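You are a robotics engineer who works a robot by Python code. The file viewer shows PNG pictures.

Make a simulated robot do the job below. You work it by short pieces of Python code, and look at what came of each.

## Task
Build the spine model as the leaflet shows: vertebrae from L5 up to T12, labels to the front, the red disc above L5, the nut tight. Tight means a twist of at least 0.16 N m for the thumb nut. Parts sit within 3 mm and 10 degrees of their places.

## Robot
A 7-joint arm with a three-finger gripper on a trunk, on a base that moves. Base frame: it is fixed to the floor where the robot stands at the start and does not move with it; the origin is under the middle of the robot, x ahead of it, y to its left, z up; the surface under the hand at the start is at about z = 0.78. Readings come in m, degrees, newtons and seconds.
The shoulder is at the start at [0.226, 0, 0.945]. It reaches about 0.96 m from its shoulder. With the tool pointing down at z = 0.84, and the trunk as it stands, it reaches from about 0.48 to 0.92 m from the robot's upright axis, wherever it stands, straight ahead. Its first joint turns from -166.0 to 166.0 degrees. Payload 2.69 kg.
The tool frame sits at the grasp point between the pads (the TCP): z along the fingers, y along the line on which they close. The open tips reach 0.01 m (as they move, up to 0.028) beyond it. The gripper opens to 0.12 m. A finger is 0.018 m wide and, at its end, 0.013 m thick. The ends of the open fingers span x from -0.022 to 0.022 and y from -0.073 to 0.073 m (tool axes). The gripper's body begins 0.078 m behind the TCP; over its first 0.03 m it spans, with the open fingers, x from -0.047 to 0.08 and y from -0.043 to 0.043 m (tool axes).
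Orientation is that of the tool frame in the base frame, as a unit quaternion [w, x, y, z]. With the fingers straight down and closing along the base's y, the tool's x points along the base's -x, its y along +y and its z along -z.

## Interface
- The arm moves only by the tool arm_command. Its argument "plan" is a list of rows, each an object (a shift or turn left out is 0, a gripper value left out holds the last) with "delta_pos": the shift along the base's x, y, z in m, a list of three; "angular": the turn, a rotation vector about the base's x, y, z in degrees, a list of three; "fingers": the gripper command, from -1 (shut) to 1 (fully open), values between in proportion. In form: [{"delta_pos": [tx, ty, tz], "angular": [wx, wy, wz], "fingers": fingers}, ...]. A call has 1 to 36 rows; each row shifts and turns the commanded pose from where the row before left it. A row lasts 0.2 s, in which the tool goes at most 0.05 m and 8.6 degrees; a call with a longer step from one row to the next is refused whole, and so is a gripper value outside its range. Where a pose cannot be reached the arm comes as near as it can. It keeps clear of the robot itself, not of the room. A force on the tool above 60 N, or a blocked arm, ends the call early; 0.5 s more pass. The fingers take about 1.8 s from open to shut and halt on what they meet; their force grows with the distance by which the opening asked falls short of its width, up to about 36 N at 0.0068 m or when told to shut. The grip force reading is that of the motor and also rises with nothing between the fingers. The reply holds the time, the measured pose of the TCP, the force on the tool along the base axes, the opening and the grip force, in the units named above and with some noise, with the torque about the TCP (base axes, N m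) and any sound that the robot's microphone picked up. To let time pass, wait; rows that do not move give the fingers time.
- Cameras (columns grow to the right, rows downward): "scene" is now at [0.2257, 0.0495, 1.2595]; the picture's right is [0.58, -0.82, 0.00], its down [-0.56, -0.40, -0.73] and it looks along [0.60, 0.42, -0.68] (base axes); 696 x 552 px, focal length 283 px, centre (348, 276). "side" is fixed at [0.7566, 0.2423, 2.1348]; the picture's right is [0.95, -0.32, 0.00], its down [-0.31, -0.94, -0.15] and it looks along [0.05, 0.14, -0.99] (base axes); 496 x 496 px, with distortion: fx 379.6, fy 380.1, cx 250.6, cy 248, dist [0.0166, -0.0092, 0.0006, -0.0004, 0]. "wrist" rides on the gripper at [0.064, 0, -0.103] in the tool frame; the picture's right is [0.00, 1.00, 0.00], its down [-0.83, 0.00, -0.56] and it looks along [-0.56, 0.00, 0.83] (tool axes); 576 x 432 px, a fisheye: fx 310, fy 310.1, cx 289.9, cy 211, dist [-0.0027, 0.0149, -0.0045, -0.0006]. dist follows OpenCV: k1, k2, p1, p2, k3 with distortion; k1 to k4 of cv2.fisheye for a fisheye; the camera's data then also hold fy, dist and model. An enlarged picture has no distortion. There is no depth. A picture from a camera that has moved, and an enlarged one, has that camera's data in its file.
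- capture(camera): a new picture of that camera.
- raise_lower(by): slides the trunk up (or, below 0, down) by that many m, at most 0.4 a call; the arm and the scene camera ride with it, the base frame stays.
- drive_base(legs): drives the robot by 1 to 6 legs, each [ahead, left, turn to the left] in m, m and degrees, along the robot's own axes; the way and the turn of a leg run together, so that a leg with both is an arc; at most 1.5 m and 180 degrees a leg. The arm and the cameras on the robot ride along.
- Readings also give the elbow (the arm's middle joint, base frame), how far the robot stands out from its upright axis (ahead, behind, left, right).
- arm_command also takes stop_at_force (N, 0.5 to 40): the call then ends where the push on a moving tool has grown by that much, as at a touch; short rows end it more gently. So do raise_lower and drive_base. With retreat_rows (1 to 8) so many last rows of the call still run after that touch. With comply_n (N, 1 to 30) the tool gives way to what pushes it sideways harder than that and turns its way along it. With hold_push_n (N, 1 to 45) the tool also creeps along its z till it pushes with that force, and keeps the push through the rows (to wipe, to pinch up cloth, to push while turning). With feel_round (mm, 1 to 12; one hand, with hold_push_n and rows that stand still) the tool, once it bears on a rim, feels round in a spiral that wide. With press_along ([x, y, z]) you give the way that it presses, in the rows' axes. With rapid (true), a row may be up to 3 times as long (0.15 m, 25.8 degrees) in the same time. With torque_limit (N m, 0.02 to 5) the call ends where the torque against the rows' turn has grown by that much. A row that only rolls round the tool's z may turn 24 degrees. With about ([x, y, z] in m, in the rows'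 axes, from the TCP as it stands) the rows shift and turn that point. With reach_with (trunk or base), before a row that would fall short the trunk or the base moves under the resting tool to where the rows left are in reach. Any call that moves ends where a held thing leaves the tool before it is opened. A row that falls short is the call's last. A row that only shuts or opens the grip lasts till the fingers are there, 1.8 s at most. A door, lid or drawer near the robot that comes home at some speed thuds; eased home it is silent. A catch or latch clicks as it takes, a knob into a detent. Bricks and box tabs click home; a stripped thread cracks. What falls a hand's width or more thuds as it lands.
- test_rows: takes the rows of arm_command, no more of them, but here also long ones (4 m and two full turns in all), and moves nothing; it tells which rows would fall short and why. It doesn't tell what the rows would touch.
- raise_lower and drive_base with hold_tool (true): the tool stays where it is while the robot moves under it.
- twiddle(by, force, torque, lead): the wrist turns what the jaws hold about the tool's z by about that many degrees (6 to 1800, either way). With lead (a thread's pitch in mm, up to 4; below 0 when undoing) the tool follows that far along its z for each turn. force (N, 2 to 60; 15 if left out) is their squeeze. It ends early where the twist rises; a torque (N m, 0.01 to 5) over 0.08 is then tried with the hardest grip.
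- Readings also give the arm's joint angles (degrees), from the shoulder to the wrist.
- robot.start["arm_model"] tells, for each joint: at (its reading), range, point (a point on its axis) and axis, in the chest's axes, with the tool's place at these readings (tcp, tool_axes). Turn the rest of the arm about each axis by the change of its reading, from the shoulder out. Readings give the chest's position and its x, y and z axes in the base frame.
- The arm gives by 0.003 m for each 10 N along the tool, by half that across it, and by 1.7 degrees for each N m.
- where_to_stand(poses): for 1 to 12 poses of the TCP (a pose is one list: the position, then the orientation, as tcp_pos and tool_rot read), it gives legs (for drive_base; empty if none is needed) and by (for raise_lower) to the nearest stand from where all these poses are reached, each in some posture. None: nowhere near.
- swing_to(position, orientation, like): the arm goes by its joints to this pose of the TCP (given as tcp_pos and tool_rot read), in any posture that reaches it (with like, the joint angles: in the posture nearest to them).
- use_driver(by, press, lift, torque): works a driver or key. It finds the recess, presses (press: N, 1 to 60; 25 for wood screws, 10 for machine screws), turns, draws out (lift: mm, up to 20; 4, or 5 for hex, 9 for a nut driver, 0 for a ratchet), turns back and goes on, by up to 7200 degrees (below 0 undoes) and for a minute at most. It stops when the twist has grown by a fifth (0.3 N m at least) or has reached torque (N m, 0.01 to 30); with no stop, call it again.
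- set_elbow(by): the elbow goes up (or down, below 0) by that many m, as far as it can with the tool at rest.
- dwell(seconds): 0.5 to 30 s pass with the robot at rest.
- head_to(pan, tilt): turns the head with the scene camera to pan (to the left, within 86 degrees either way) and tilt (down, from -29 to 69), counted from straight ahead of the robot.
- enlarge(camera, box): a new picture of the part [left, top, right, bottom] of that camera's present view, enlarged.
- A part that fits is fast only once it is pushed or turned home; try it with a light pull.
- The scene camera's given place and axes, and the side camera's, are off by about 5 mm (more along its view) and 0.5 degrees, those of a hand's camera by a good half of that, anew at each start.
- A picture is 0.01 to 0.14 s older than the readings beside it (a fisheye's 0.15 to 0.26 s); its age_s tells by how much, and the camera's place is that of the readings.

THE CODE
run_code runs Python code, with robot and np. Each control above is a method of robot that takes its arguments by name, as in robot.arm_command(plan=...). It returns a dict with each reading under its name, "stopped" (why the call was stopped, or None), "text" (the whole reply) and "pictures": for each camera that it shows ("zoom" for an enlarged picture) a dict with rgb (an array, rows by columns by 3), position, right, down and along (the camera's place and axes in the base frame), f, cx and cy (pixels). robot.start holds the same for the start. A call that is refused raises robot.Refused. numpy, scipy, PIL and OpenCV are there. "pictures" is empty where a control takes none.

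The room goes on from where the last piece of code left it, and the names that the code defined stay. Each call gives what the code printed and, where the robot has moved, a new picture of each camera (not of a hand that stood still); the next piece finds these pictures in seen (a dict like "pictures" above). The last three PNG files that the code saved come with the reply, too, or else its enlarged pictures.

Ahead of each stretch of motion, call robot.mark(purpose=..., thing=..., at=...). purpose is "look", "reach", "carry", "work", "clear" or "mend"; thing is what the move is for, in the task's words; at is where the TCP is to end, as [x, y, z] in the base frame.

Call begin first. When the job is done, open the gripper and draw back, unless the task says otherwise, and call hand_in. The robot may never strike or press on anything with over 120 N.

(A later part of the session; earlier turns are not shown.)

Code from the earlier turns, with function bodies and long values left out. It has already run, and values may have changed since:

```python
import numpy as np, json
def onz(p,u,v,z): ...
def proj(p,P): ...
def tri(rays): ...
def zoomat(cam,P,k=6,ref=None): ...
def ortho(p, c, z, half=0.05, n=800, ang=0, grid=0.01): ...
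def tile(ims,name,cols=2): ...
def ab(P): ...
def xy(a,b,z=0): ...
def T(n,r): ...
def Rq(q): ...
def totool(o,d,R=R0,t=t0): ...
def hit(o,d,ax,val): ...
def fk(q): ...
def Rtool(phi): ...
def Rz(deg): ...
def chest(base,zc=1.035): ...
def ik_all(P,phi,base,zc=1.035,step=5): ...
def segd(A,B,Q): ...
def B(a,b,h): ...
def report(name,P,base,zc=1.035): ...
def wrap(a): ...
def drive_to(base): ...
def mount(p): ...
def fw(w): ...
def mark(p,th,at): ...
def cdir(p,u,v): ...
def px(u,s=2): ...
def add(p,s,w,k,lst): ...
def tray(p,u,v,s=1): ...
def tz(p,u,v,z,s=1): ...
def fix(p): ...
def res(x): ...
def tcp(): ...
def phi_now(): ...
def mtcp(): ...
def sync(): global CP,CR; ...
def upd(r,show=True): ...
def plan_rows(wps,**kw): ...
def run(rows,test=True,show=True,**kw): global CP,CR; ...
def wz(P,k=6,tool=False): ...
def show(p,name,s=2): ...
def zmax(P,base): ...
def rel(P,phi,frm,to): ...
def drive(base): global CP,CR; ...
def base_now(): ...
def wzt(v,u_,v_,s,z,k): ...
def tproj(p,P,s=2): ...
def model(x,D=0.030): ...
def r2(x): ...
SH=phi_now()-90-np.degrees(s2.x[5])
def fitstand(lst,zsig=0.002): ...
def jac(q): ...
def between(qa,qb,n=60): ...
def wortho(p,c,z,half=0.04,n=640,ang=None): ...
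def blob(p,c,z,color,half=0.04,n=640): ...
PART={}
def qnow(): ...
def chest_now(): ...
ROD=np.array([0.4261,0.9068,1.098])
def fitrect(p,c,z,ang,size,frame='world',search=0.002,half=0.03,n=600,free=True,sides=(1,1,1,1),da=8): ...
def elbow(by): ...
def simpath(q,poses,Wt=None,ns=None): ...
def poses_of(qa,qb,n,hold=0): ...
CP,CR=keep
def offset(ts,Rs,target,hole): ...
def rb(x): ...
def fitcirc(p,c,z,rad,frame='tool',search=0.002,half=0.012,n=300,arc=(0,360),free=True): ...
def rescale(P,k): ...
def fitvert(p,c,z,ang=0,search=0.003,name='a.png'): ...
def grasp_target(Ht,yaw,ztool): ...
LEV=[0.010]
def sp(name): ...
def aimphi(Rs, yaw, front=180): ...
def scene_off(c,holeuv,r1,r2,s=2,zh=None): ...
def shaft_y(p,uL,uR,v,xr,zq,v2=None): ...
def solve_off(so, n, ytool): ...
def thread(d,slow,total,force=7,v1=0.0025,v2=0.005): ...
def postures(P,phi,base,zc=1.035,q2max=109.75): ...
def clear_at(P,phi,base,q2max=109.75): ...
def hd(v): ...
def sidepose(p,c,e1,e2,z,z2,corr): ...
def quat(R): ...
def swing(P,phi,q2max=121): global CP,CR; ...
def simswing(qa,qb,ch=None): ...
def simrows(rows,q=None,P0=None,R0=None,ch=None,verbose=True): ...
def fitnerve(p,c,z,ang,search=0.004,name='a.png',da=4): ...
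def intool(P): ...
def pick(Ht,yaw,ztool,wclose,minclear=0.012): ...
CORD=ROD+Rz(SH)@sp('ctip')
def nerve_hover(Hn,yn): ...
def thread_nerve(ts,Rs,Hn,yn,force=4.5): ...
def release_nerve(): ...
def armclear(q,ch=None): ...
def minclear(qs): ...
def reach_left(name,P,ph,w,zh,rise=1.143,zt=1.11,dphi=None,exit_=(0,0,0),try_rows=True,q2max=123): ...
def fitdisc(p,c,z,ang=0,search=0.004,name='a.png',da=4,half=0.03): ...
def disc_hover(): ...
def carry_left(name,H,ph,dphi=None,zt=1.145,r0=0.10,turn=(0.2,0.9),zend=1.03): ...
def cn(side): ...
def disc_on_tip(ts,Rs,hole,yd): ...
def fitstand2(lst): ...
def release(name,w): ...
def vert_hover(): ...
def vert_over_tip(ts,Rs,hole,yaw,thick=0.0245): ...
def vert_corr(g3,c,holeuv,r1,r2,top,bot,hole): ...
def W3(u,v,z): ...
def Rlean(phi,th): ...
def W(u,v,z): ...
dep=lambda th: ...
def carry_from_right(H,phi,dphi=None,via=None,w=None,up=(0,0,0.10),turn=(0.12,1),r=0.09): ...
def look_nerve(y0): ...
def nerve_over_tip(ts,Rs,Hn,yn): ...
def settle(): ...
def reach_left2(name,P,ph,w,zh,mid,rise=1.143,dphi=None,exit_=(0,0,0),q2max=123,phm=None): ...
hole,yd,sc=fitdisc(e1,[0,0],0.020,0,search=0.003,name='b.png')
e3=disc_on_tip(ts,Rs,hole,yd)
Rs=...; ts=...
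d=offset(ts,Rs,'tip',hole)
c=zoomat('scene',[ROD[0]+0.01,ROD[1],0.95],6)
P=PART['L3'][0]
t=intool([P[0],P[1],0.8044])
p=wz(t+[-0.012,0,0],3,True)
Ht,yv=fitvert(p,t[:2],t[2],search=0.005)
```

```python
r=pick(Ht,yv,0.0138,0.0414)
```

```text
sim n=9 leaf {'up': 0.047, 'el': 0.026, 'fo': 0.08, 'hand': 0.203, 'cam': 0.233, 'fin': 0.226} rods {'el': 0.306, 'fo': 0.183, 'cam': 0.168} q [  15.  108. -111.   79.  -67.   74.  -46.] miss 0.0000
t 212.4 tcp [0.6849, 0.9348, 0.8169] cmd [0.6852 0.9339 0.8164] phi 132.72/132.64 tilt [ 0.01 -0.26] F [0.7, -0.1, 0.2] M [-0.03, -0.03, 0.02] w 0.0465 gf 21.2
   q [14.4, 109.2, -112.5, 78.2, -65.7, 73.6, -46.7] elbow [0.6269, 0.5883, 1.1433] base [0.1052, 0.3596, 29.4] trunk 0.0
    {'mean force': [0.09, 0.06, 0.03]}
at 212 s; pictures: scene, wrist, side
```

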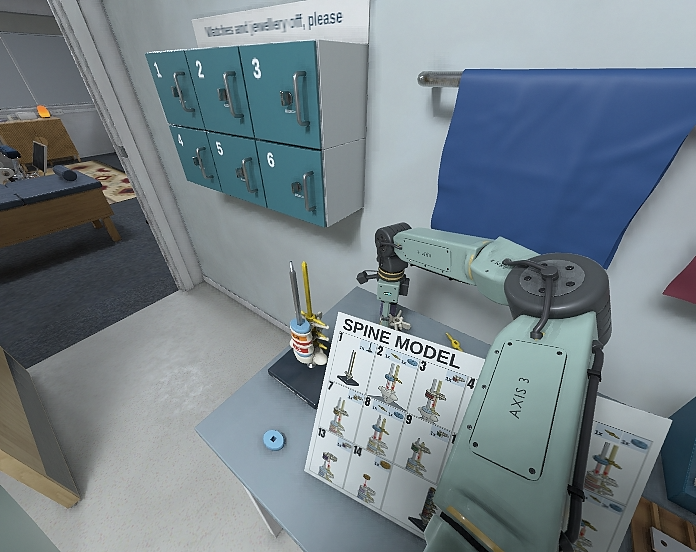

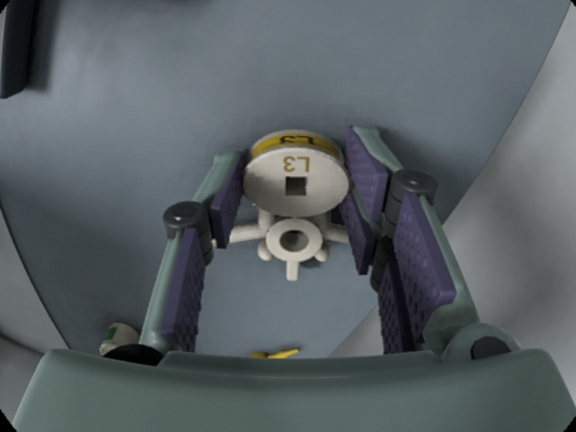

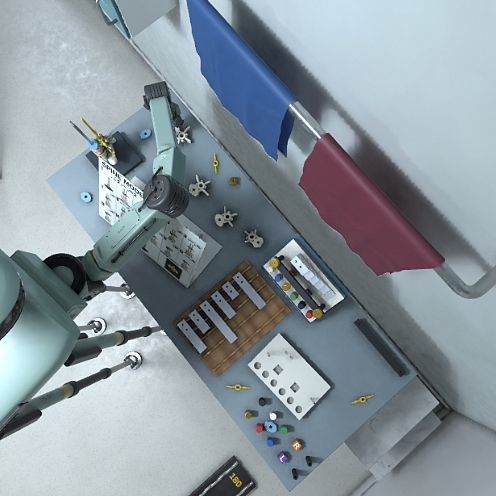

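```python
H=vert_hover()
mark('carry','vertebra L3',[ROD[0],ROD[1],1.03])
rows=plan_rows([[CP[0]-0.005,CP[1],0.93],[0.60,0.935,1.158],H+[0.04,0.006,0.004],H],phi=SH+180,turn=(0.12,0.92),round_=[0.06,0.07,0.02],wmax=8.4)+[{},{}]
qs=simrows(rows); print(minclear(qs), len(rows))
Tp=np.array([chest_now()[0]+chest_now()[1]@fk(q)[0] for q in qs]); print(np.c_[np.linalg.norm(Tp[:,:2]-CORD[:2],axis=1),Tp[:,2]][-22::2])
assert minclear(qs)>0.01
run(rows)
g1=wz([-0.012,0,0.014],2.5,True); hole,yv=fitvert(g1,[-0.001,0],0.0138,search=0.003,name='b.png')
g2=wz([0.018,0,0.075],3,True); show(g2,'a.png')
```

```text
sim n=18 leaf {'up': 0.052, 'el': 0.03, 'fo': 0.085, 'hand': 0.169, 'cam': 0.197, 'fin': 0.091} rods {'el': 0.285, 'fo': 0.185, 'cam': 0.117} q [  8. 123. -69.  83. -58. 111. -84.] miss 0.0000
0.03036269956036844 18
[[0.1758 1.0783]
 [0.1596 1.1144]
 [0.1341 1.1432]
 [0.0985 1.1569]
 [0.0597 1.159 ]
 [0.0265 1.1579]
 [0.0041 1.1562]
 [0.0074 1.1551]
 [0.0102 1.1548]
 [0.0102 1.1548]
 [0.0102 1.1548]]
t 216.1 tcp [0.4418, 0.9141, 1.1534] cmd [0.4438 0.9136 1.153 ] phi -159.13/-159.04 tilt [ 0.15 -0.2 ] F [-0.5, -0.6, -0.5] M [-0.01, -0.02, 0.01] w 0.0465 gf 20.4
   q [8.3, 124.2, -70.6, 83.1, -56.1, 110.2, -84.4] elbow [0.5628, 0.6041, 1.2469] base [0.1052, 0.3596, 29.4] trunk 0.0
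    {'mean force': [-0.05, 0.52, -0.64]}
hole [-2.011   0.3604 14.0613] yaw 0.64 (square 0.84) side 9.31 canal r 7.08 k 1.0022
at 216 s; pictures: scene, wrist, side, b.png, a.png
```

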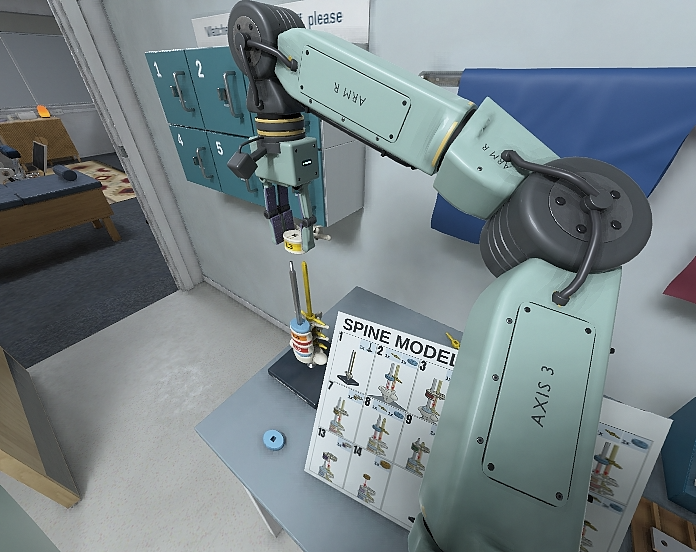

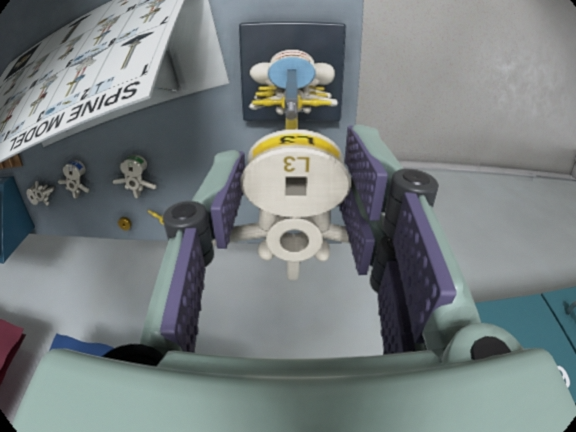

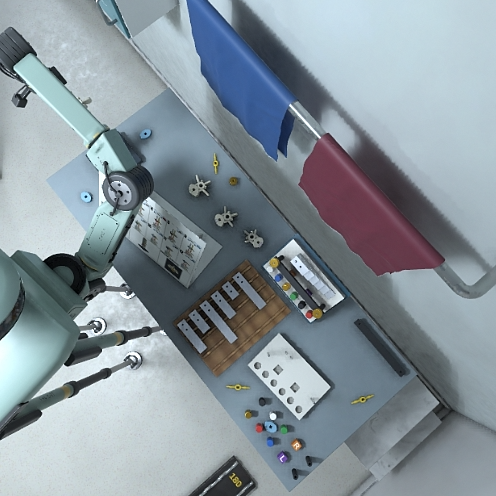

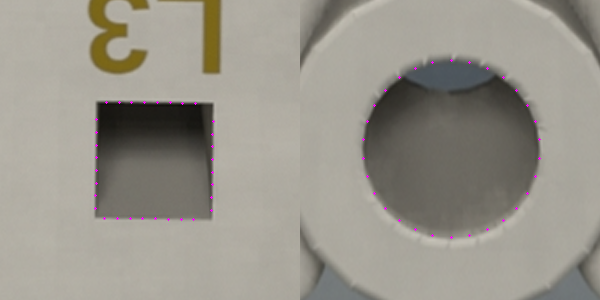

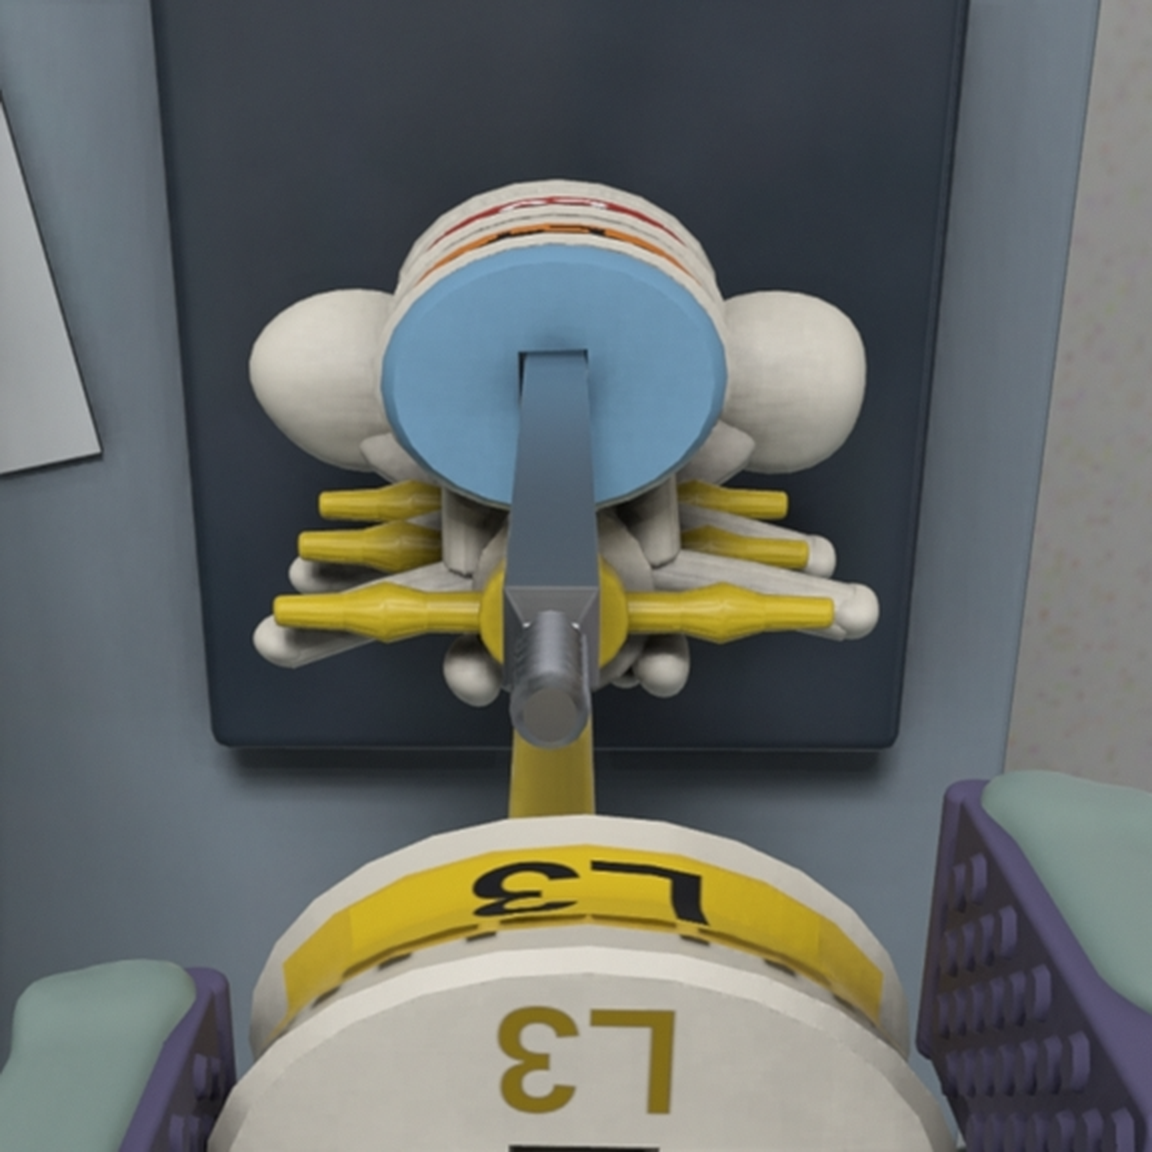

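```python
ts,Rs=fitstand([(g2,'rsFR',505,587),(g2,'rsFL',599,587),(g2,'rsBR',503,690),(g2,'tip',549,714),(g2,'rtFR',524,353),(g2,'rtFL',586,352)],zsig=0.001)
dW=offset(ts,Rs,'tip',hole+[0,0,0.0245]); print(dW*1000,(ROD-CP-CR@(hole+[0,0,0.0245]))*1000,aimphi(Rs,yv))
assert np.linalg.norm(dW[:2]-(ROD-CP-CR@hole)[:2])<0.004
g3,c=vert_over_tip(ts,Rs,hole,yv)
```

```text
stand in tool [17.6675 -1.7601 54.5819] expected [19.  0. 55.] rot deg [-0.3018 -0.2335 -0.1907] res 0.90 sd [0.2534 0.0686 0.8982]
[-17.6787  -9.0625 -15.9291] [-19.4919  -7.8523 -16.4387] -158.20691314099759
[-17.6787  -9.0625 -15.9291] -158.20691314099759
t 217.6 tcp [0.4271, 0.9054, 1.1403] cmd [0.4262 0.9045 1.1401] phi -157.99/-158.21 tilt [ 0.13 -0.09] F [0.0, 0.5, -0.6] M [0.02, 0.02, 0.02] w 0.0465 gf 20.5
   q [8.3, 120.3, -66.7, 88.4, -58.1, 110.9, -80.0] elbow [0.5723, 0.6067, 1.2291] base [0.1052, 0.3596, 29.4] trunk 0.0
at 218 s; pictures: scene, wrist, side, a.png, b.png
```

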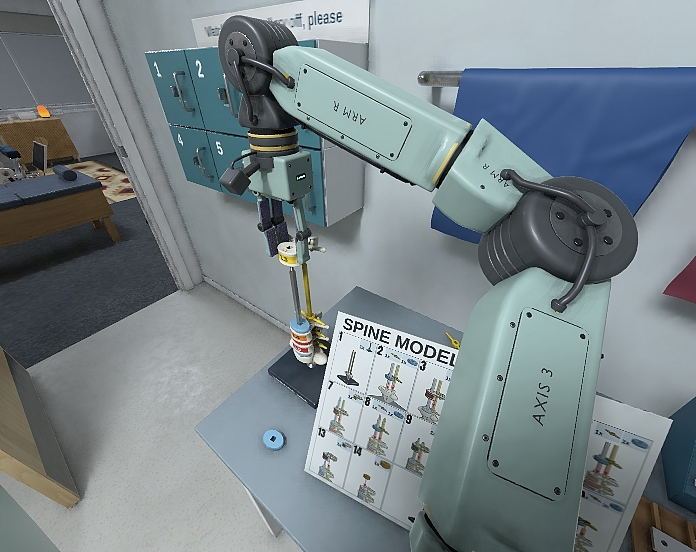

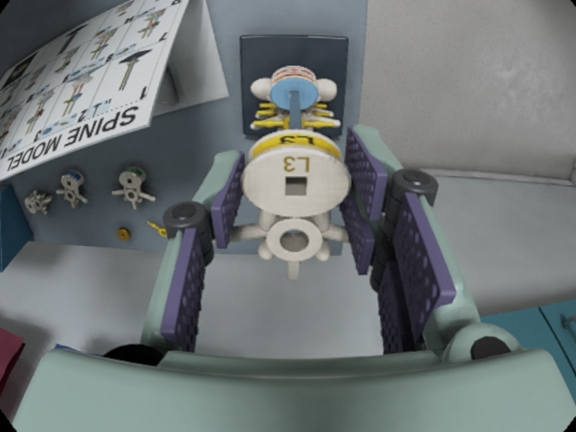

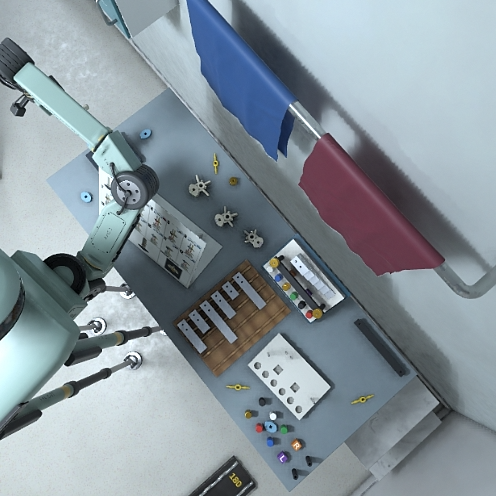

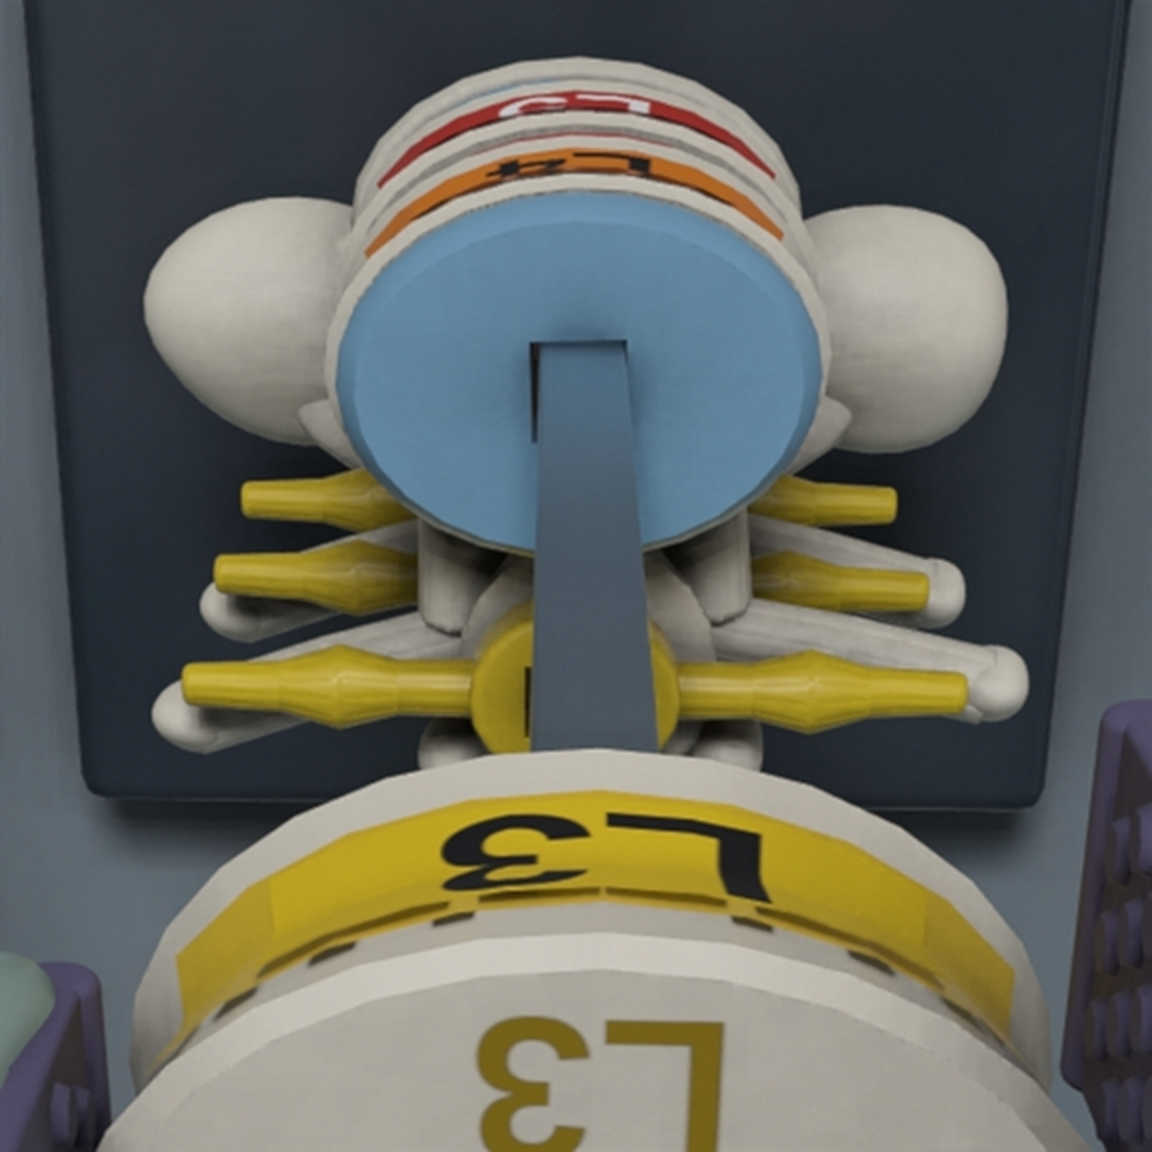

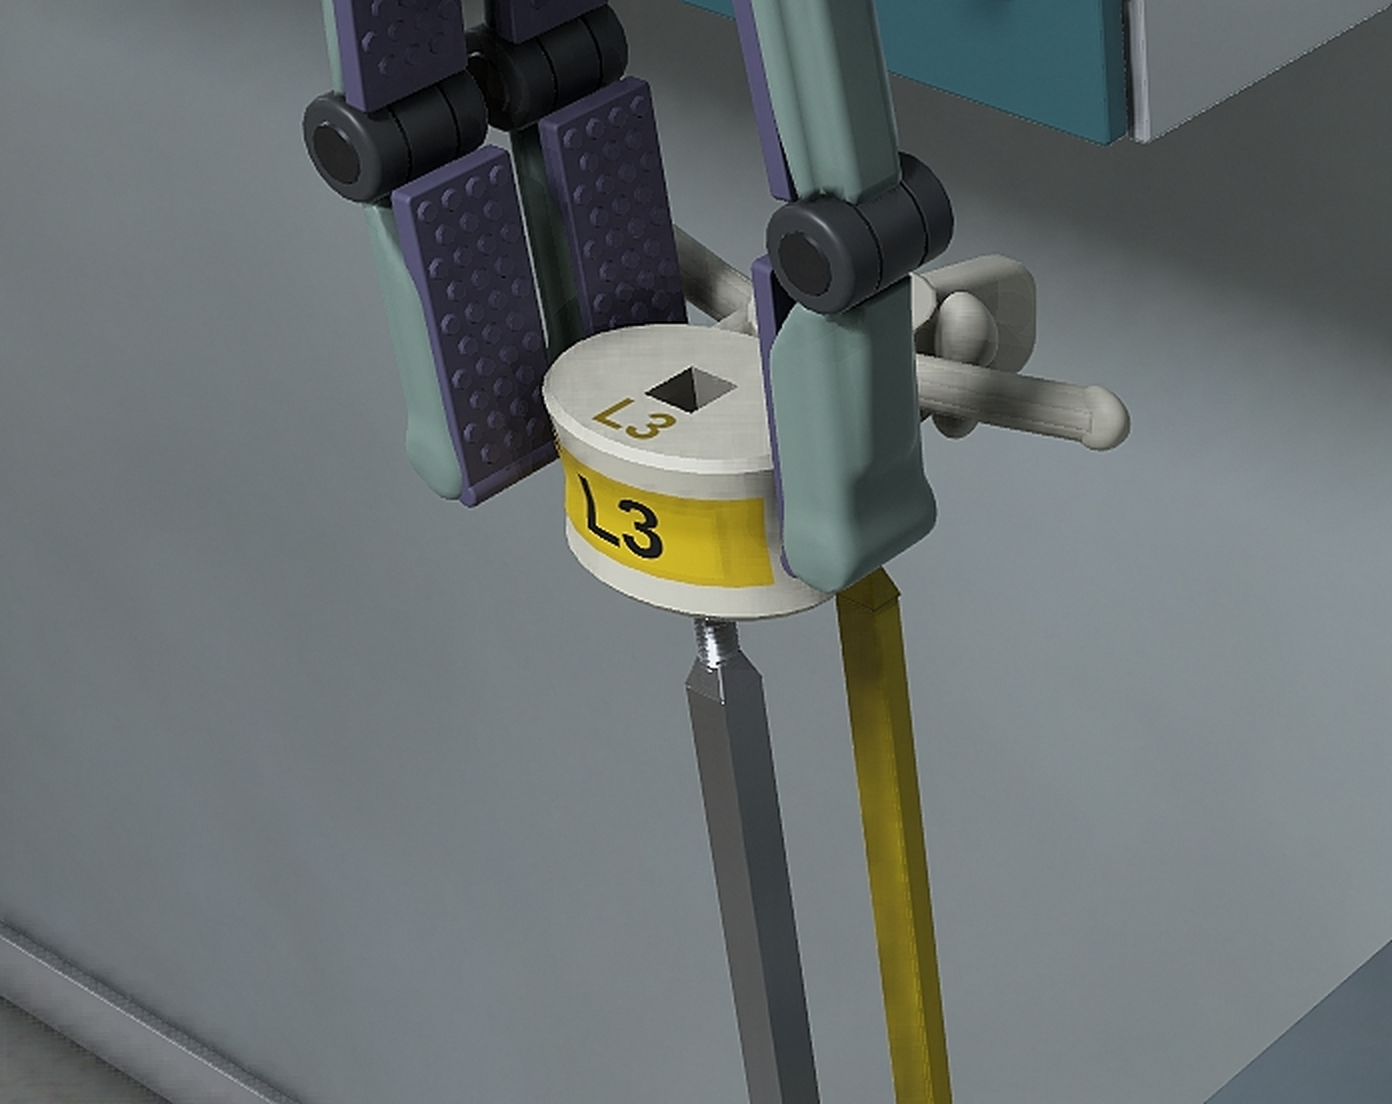

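```python
d=vert_corr(g3,c,(691.5,389.5),(724,681),(784,1100),(531,657,745),(540,627,345),hole)
print(d*1000)
assert np.linalg.norm(d)<0.002
r=thread(d[:2],0.03,CP[2]-1.029,force=8)
```

```text
width 7.791492624305939 8.21081432508675 shift in tool [1.1184 0.5993 0.    ]
[-1.261   0.1412  0.    ]
 sim n=30 leaf {'up': 0.062, 'el': 0.065, 'fo': 0.118, 'hand': 0.071, 'cam': 0.137, 'fin': 0.057} rods {'el': 0.28, 'fo': 0.122, 'cam': 0.061} q [ 11. 112. -73. 102. -65. 101. -76.] miss 0.0000
t 224.0 tcp [0.4252, 0.9048, 1.0289] cmd [0.4249 0.9047 1.029 ] phi -158.21/-158.21 tilt [0.23 0.04] F [2.9, 1.5, 0.6] M [0.01, -0.07, 0.01] w 0.0465 gf 20.9
   q [11.4, 112.1, -72.6, 102.4, -64.5, 101.1, -75.4] elbow [0.606, 0.6028, 1.1809] base [0.1052, 0.3596, 29.4] trunk 0.0
at 224 s; pictures: scene, wrist, side
```

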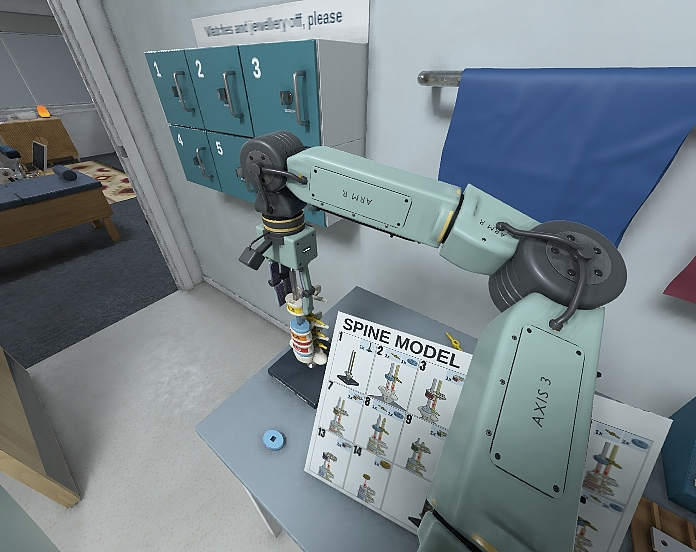

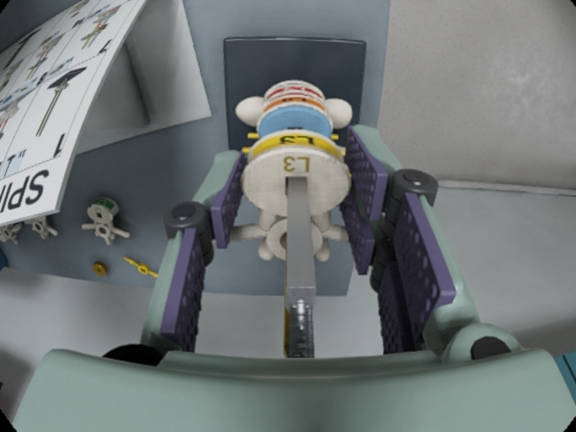

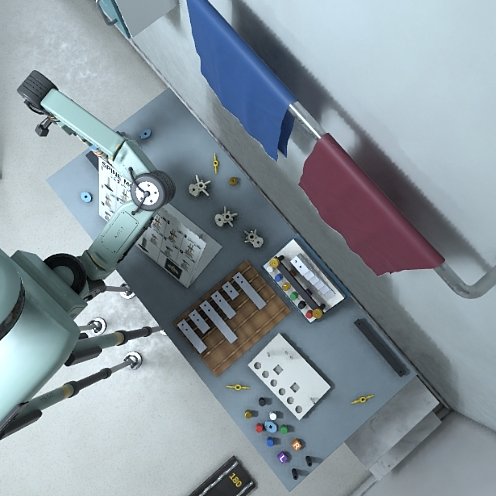

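```python
r=release('vertebra L3',0.055)
c=zoomat('scene',[ROD[0]+0.01,ROD[1],0.96],6); show(c,'a.png',1.5)
```

```text
t 225.0 tcp [0.4243, 0.9034, 1.0297] cmd [0.4249 0.9047 1.029 ] phi -158.21/-158.21 tilt [0.23 0.04] F [0.7, 0.2, 0.0] M [-0.02, 0.01, 0.02] w 0.0552 gf 0.0
   q [11.3, 112.2, -72.6, 102.5, -64.4, 101.0, -75.2] elbow [0.606, 0.6028, 1.1809] base [0.1052, 0.3596, 29.4] trunk 0.0
    {'mean force': [0.71, 0.71, 0.45]}
at 225 s; pictures: scene, wrist, side, a.png
```

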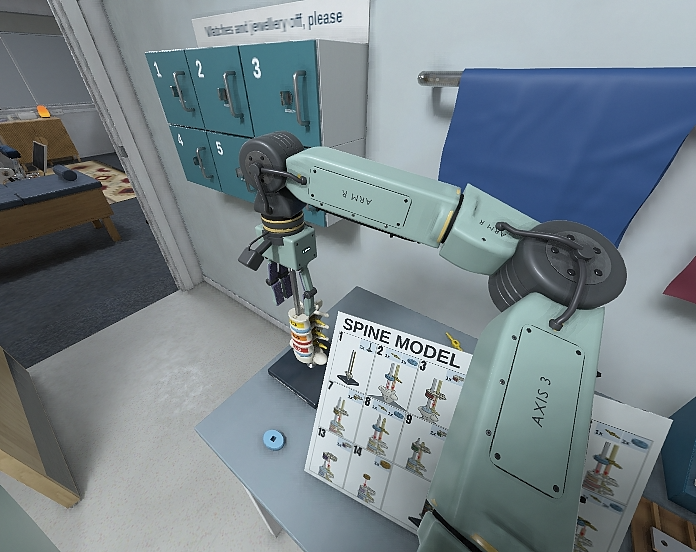

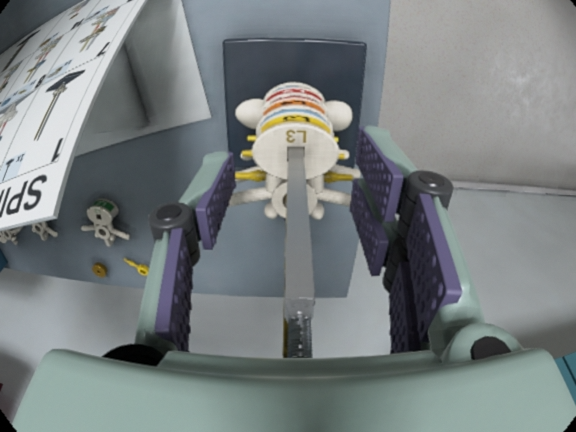

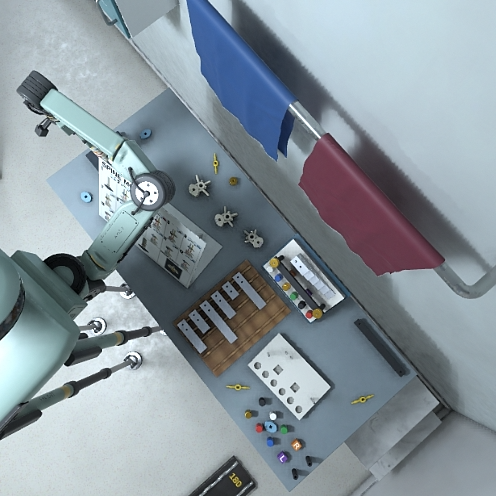

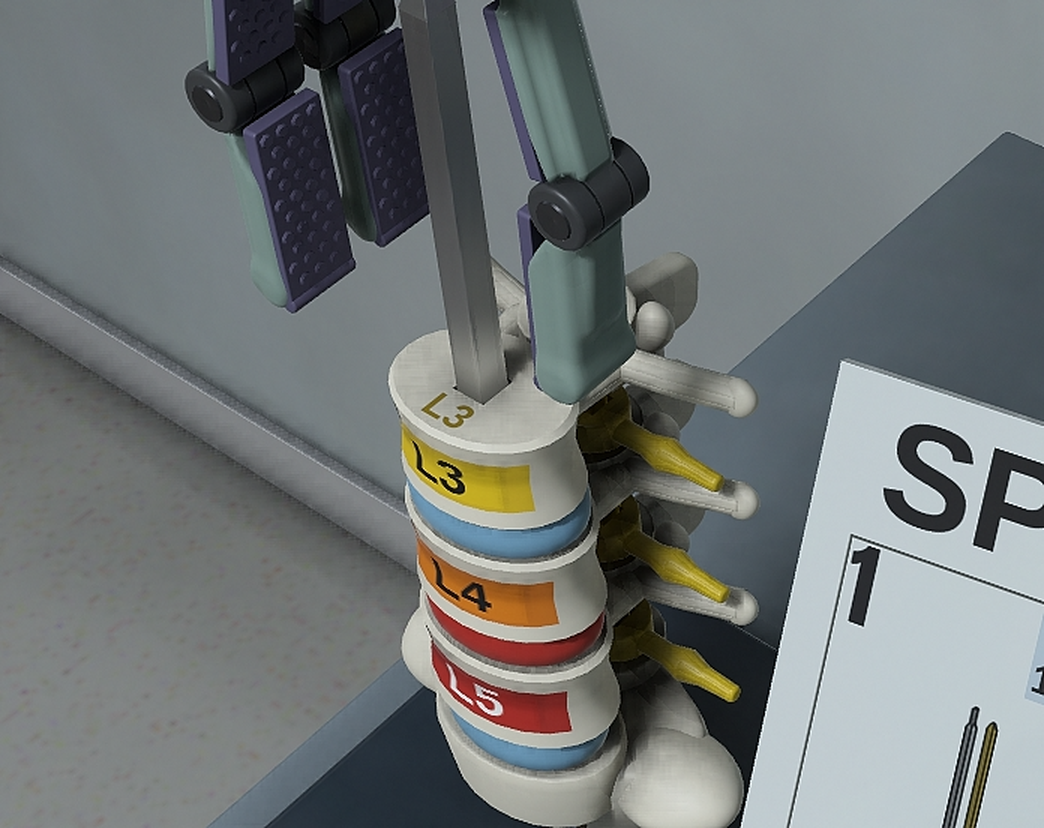

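```python
LEV[0]=0.1035
P=PART['n2'][0]
print(clear_at([P[0],P[1],0.81],75.4,base_now(),108.5)[:2])
r=reach_left2('nerve',P,75.4,0.036,0.858,[0.735,0.80,1.10])
settle()
print(armclear(qnow())[0])
t=intool([P[0],P[1],0.789]); print(t)
p=wz(t,2.5,True); show(p,'b.png')
Ht,yn,sc=fitnerve(p,t[:2],t[2],0,search=0.005)
```

```text
(np.float64(0.023574070991465707), np.float64(0.3233929081186876))
 sim n=28 leaf {'up': 0.064, 'el': 0.068, 'fo': 0.121, 'hand': 0.072, 'cam': 0.139, 'fin': 0.057} rods {'el': 0.28, 'fo': 0.124, 'cam': 0.063} q [ 34. 120. -81.  73. -62. 106.  -1.] miss 0.0000
t 230.9 tcp [0.7344, 0.7992, 1.1014] cmd [0.735 0.8   1.1  ] phi 75.46/75.40 tilt [-0.07  0.09] F [0.6, -0.1, 0.0] M [0.01, -0.02, -0.02] w 0.0367 gf 0.0
   q [34.5, 120.8, -81.8, 73.4, -61.7, 105.3, -1.0] elbow [0.6135, 0.4789, 1.2255] base [0.1052, 0.3596, 29.4] trunk 0.0
 swing: leaf 0.102 rods 0.253 max a 1.022 [  33.  122. -121.   85.  -52.   68.  -11.]
t 232.7 tcp [0.7924, 0.7792, 0.8596] cmd [0.7928 0.778  0.858 ] phi 75.62/75.40 tilt [-0.07  0.09] F [-0.9, 0.0, 1.0] M [-0.04, -0.02, 0.0] w 0.0367 gf 0.0
   q [33.2, 121.0, -119.5, 84.5, -53.3, 68.2, -10.5] elbow [0.6233, 0.4759, 1.2101] base [0.1052, 0.3596, 29.4] trunk 0.0
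{'up': np.float64(0.13323972980269774), 'el': np.float64(0.09793996488914872), 'fo': np.float64(0.11839523927670785), 'hand': np.float64(0.2065936700164993), 'cam': np.float64(0.2961624951052664), 'fin': np.float64(0.23107424436675061)}
[0.    0.    0.069]
nerve hole [ 0.7695 -0.0226 69.    ] yaw -0.00 scale 0.9646
at 233 s; pictures: scene, wrist, side, b.png, a.png
```

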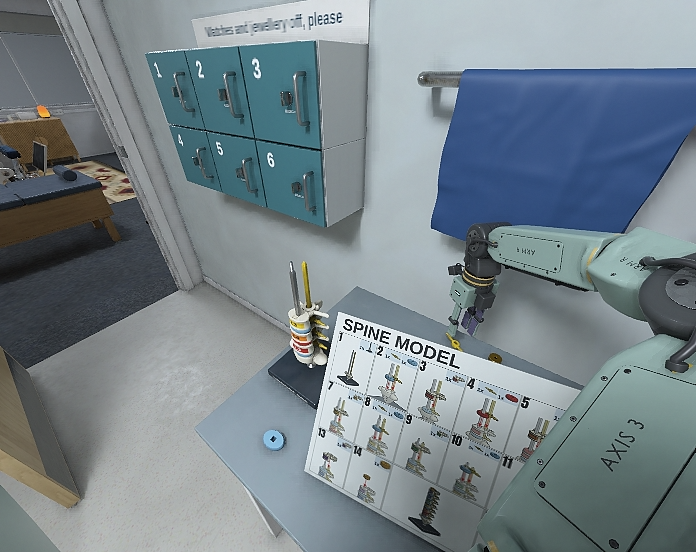

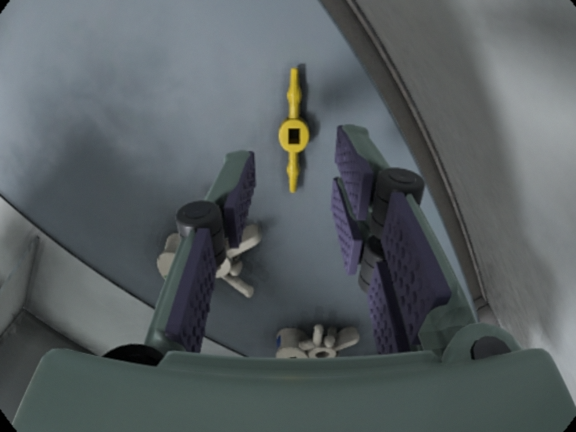

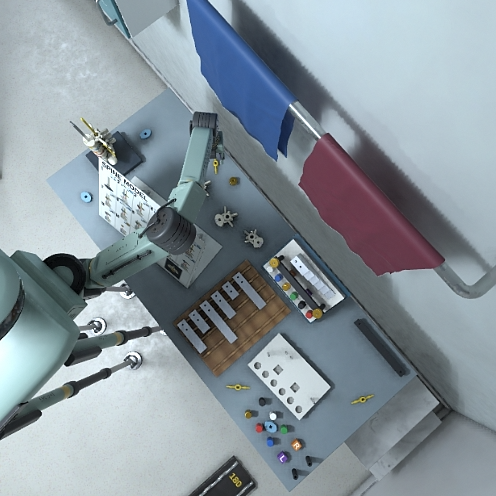

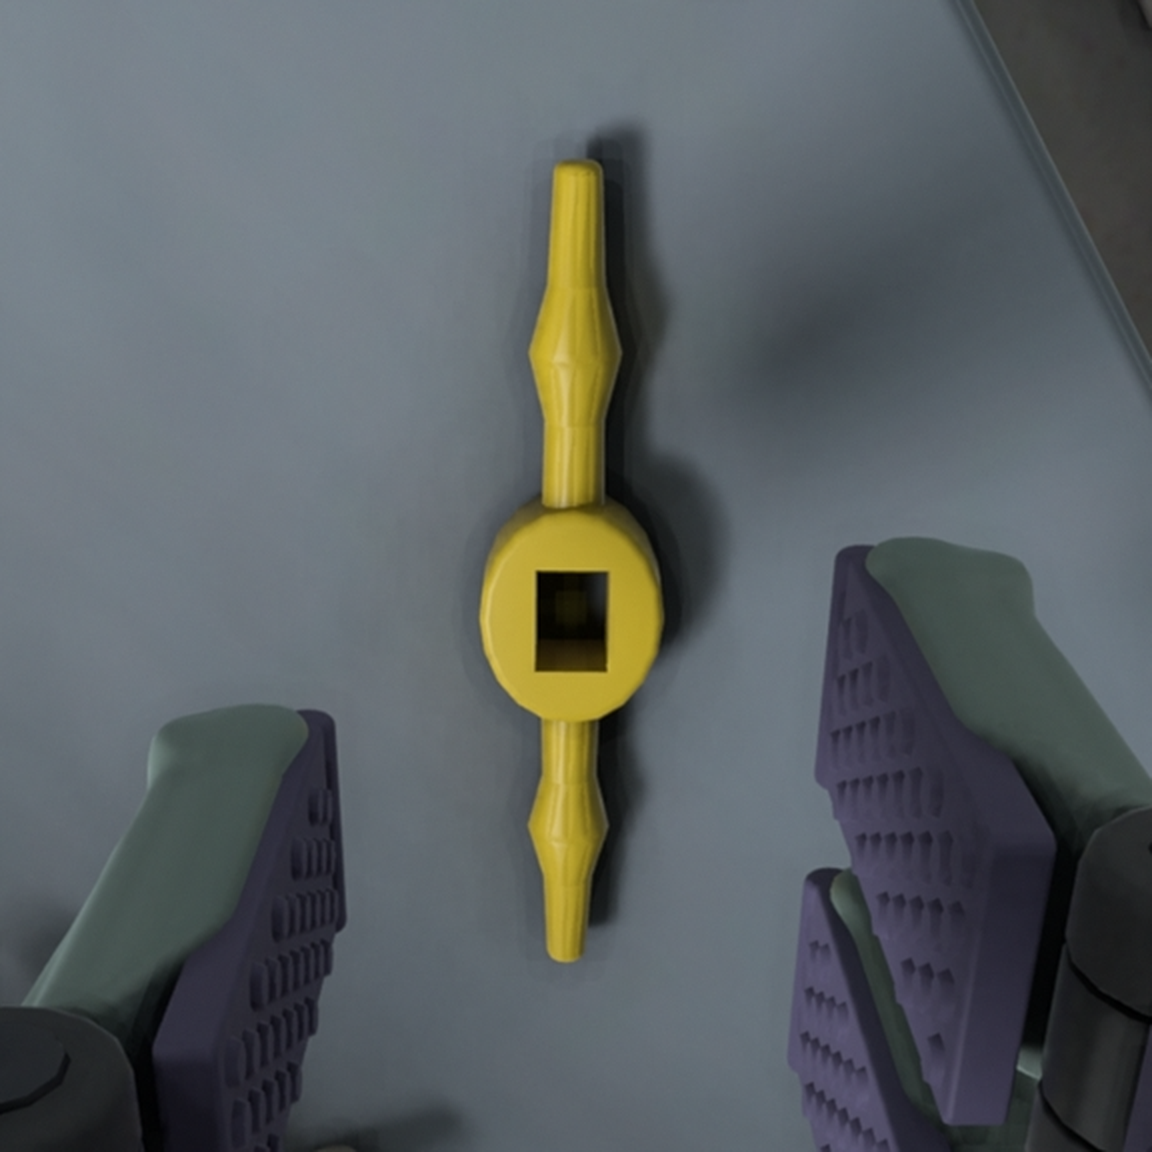

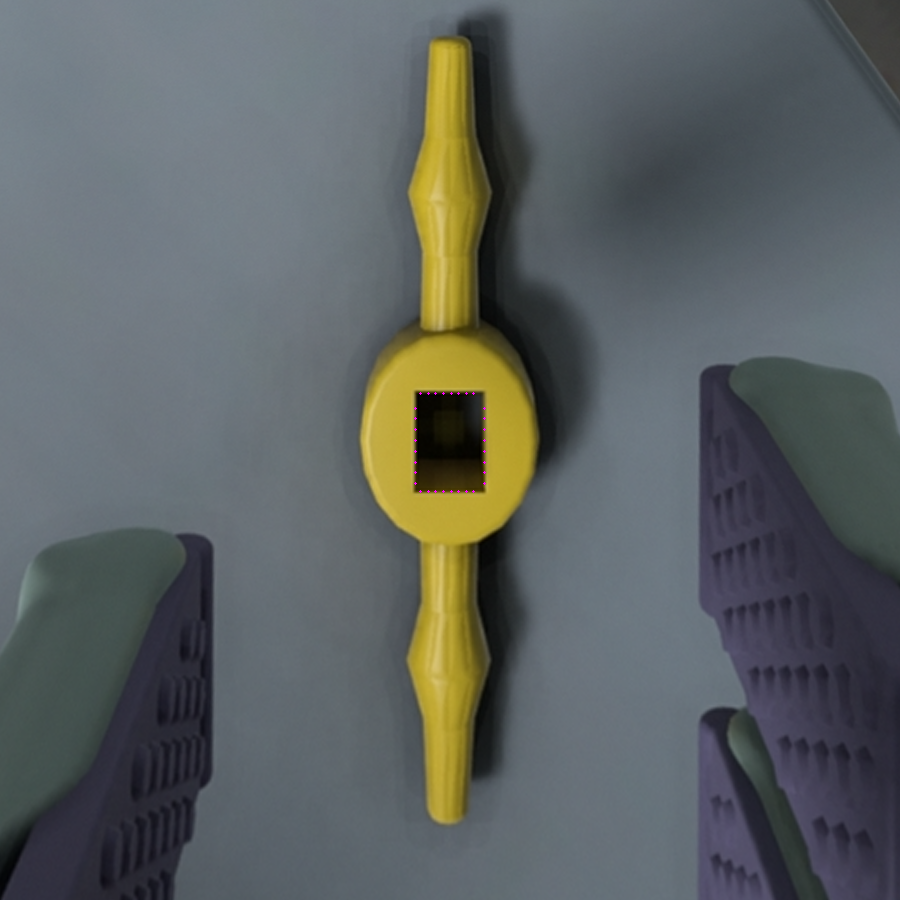

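```python
r=pick(Ht,yn+0.2,0.0205,0.0135)
p=wz([0,0,0.022],2,True); Hn,yn,sc=fitnerve(p,[-0.0005,0],0.0205,0,search=0.002,da=8,name='b.png')
```

```text
sim n=9 leaf {'up': 0.079, 'el': 0.038, 'fo': 0.068, 'hand': 0.207, 'cam': 0.297, 'fin': 0.233} rods {'el': 0.414, 'fo': 0.322, 'cam': 0.338} q [  36.  110. -112.   85.  -67.   71.   -5.] miss 0.0000
t 235.4 tcp [0.7925, 0.7786, 0.8105] cmd [0.7932 0.7797 0.8095] phi 75.21/75.20 tilt [-0.09 -0.07] F [0.0, 0.3, 0.6] M [0.01, 0.01, 0.0] w 0.0173 gf 16.9
   q [35.6, 110.6, -112.8, 84.8, -66.0, 70.8, -4.8] elbow [0.6503, 0.4659, 1.1489] base [0.1052, 0.3596, 29.4] trunk 0.0
    {'mean force': [0.17, -0.04, 0.06]}
nerve hole [ 0.2065  0.0467 20.5   ] yaw -0.98 scale 0.9604
at 235 s; pictures: scene, wrist, side, b.png
```

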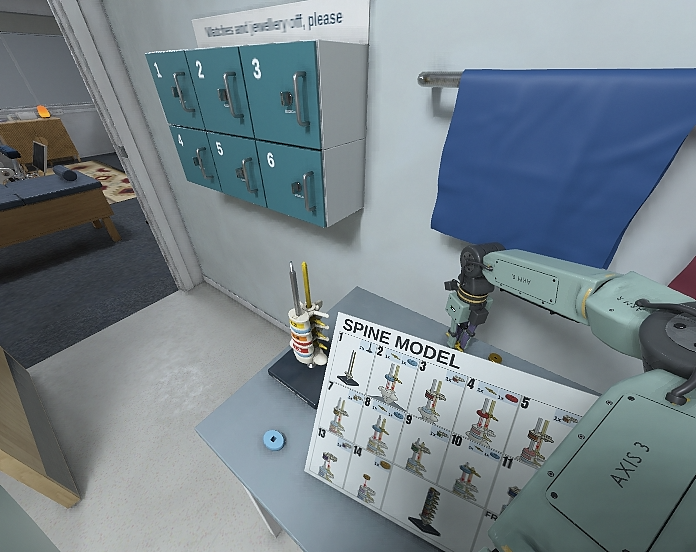

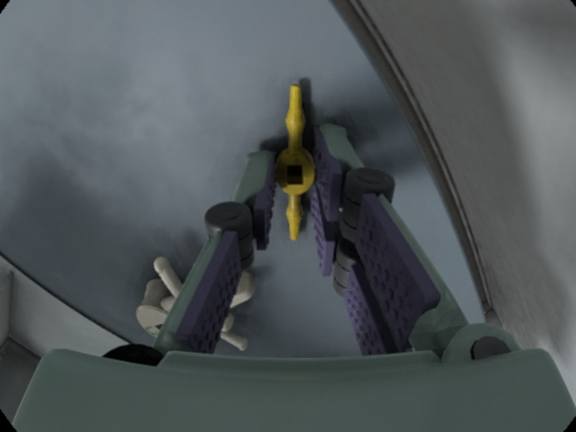

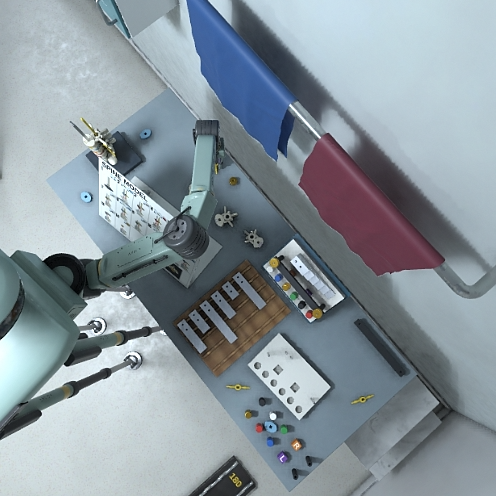

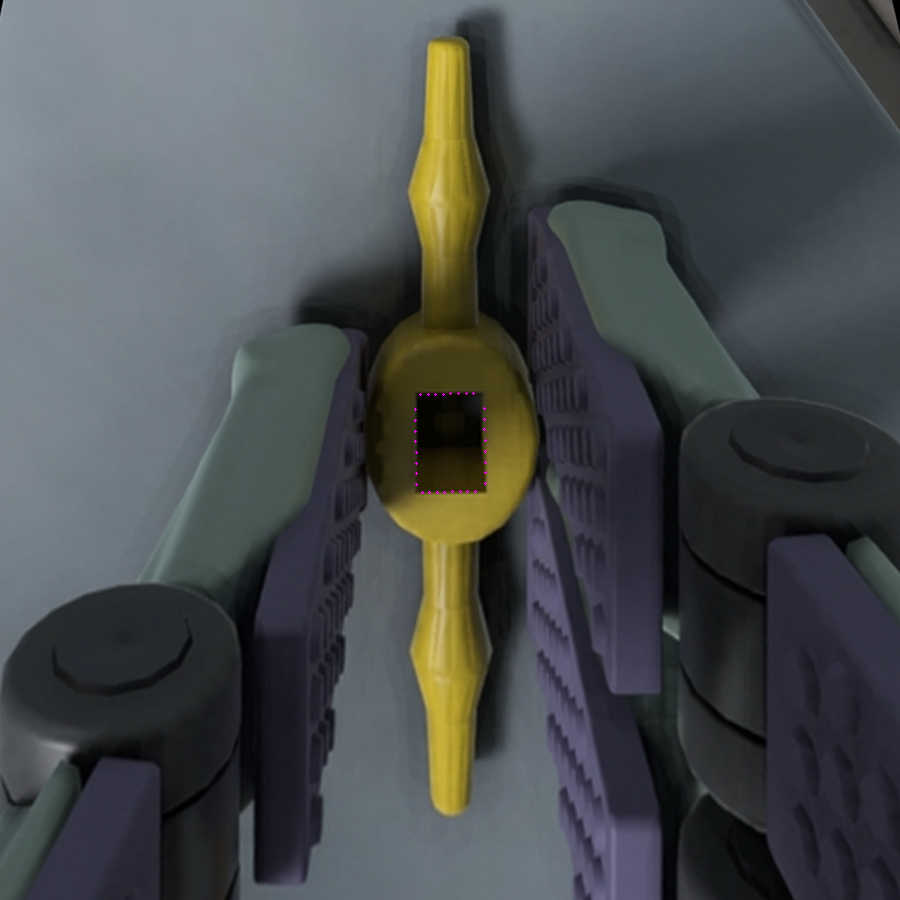

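```python
H,ph=nerve_hover(Hn,yn)
mark('carry','nerve',[CORD[0],CORD[1],1.092])
rows=plan_rows([[CP[0]-0.008,CP[1],0.93],[0.66,0.84,1.146],H+[0.04,-0.008,0.004],H],phi=ph,turn=(0.15,0.9),round_=[0.06,0.08,0.02],wmax=8.4)+[{},{}]
qs=simrows(rows); assert minclear(qs)>0.01
run(rows)
b2,Hn,yn,sc=look_nerve(yn)
```

```text
sim n=21 leaf {'up': 0.081, 'el': 0.04, 'fo': 0.069, 'hand': 0.155, 'cam': 0.249, 'fin': 0.081} rods {'el': 0.292, 'fo': 0.221, 'cam': 0.146} q [  9. 122. -71.  85. -58. 109.   6.] miss 0.0000
t 239.7 tcp [0.4545, 0.9164, 1.1381] cmd [0.4546 0.9175 1.137 ] phi 109.95/109.98 tilt [-0.19  0.13] F [-0.1, 0.0, 0.6] M [0.01, 0.0, -0.02] w 0.0172 gf 16.1
   q [9.0, 121.0, -69.5, 84.6, -58.7, 110.1, 6.8] elbow [0.5753, 0.6054, 1.2327] base [0.1052, 0.3596, 29.4] trunk 0.0
    {'mean force': [-0.21, -0.27, -0.31]}
nerve hole [ 0.0741  0.0923 20.5   ] yaw 3.23 scale 1.0016
at 240 s; pictures: scene, wrist, side, b.png, a.png
```

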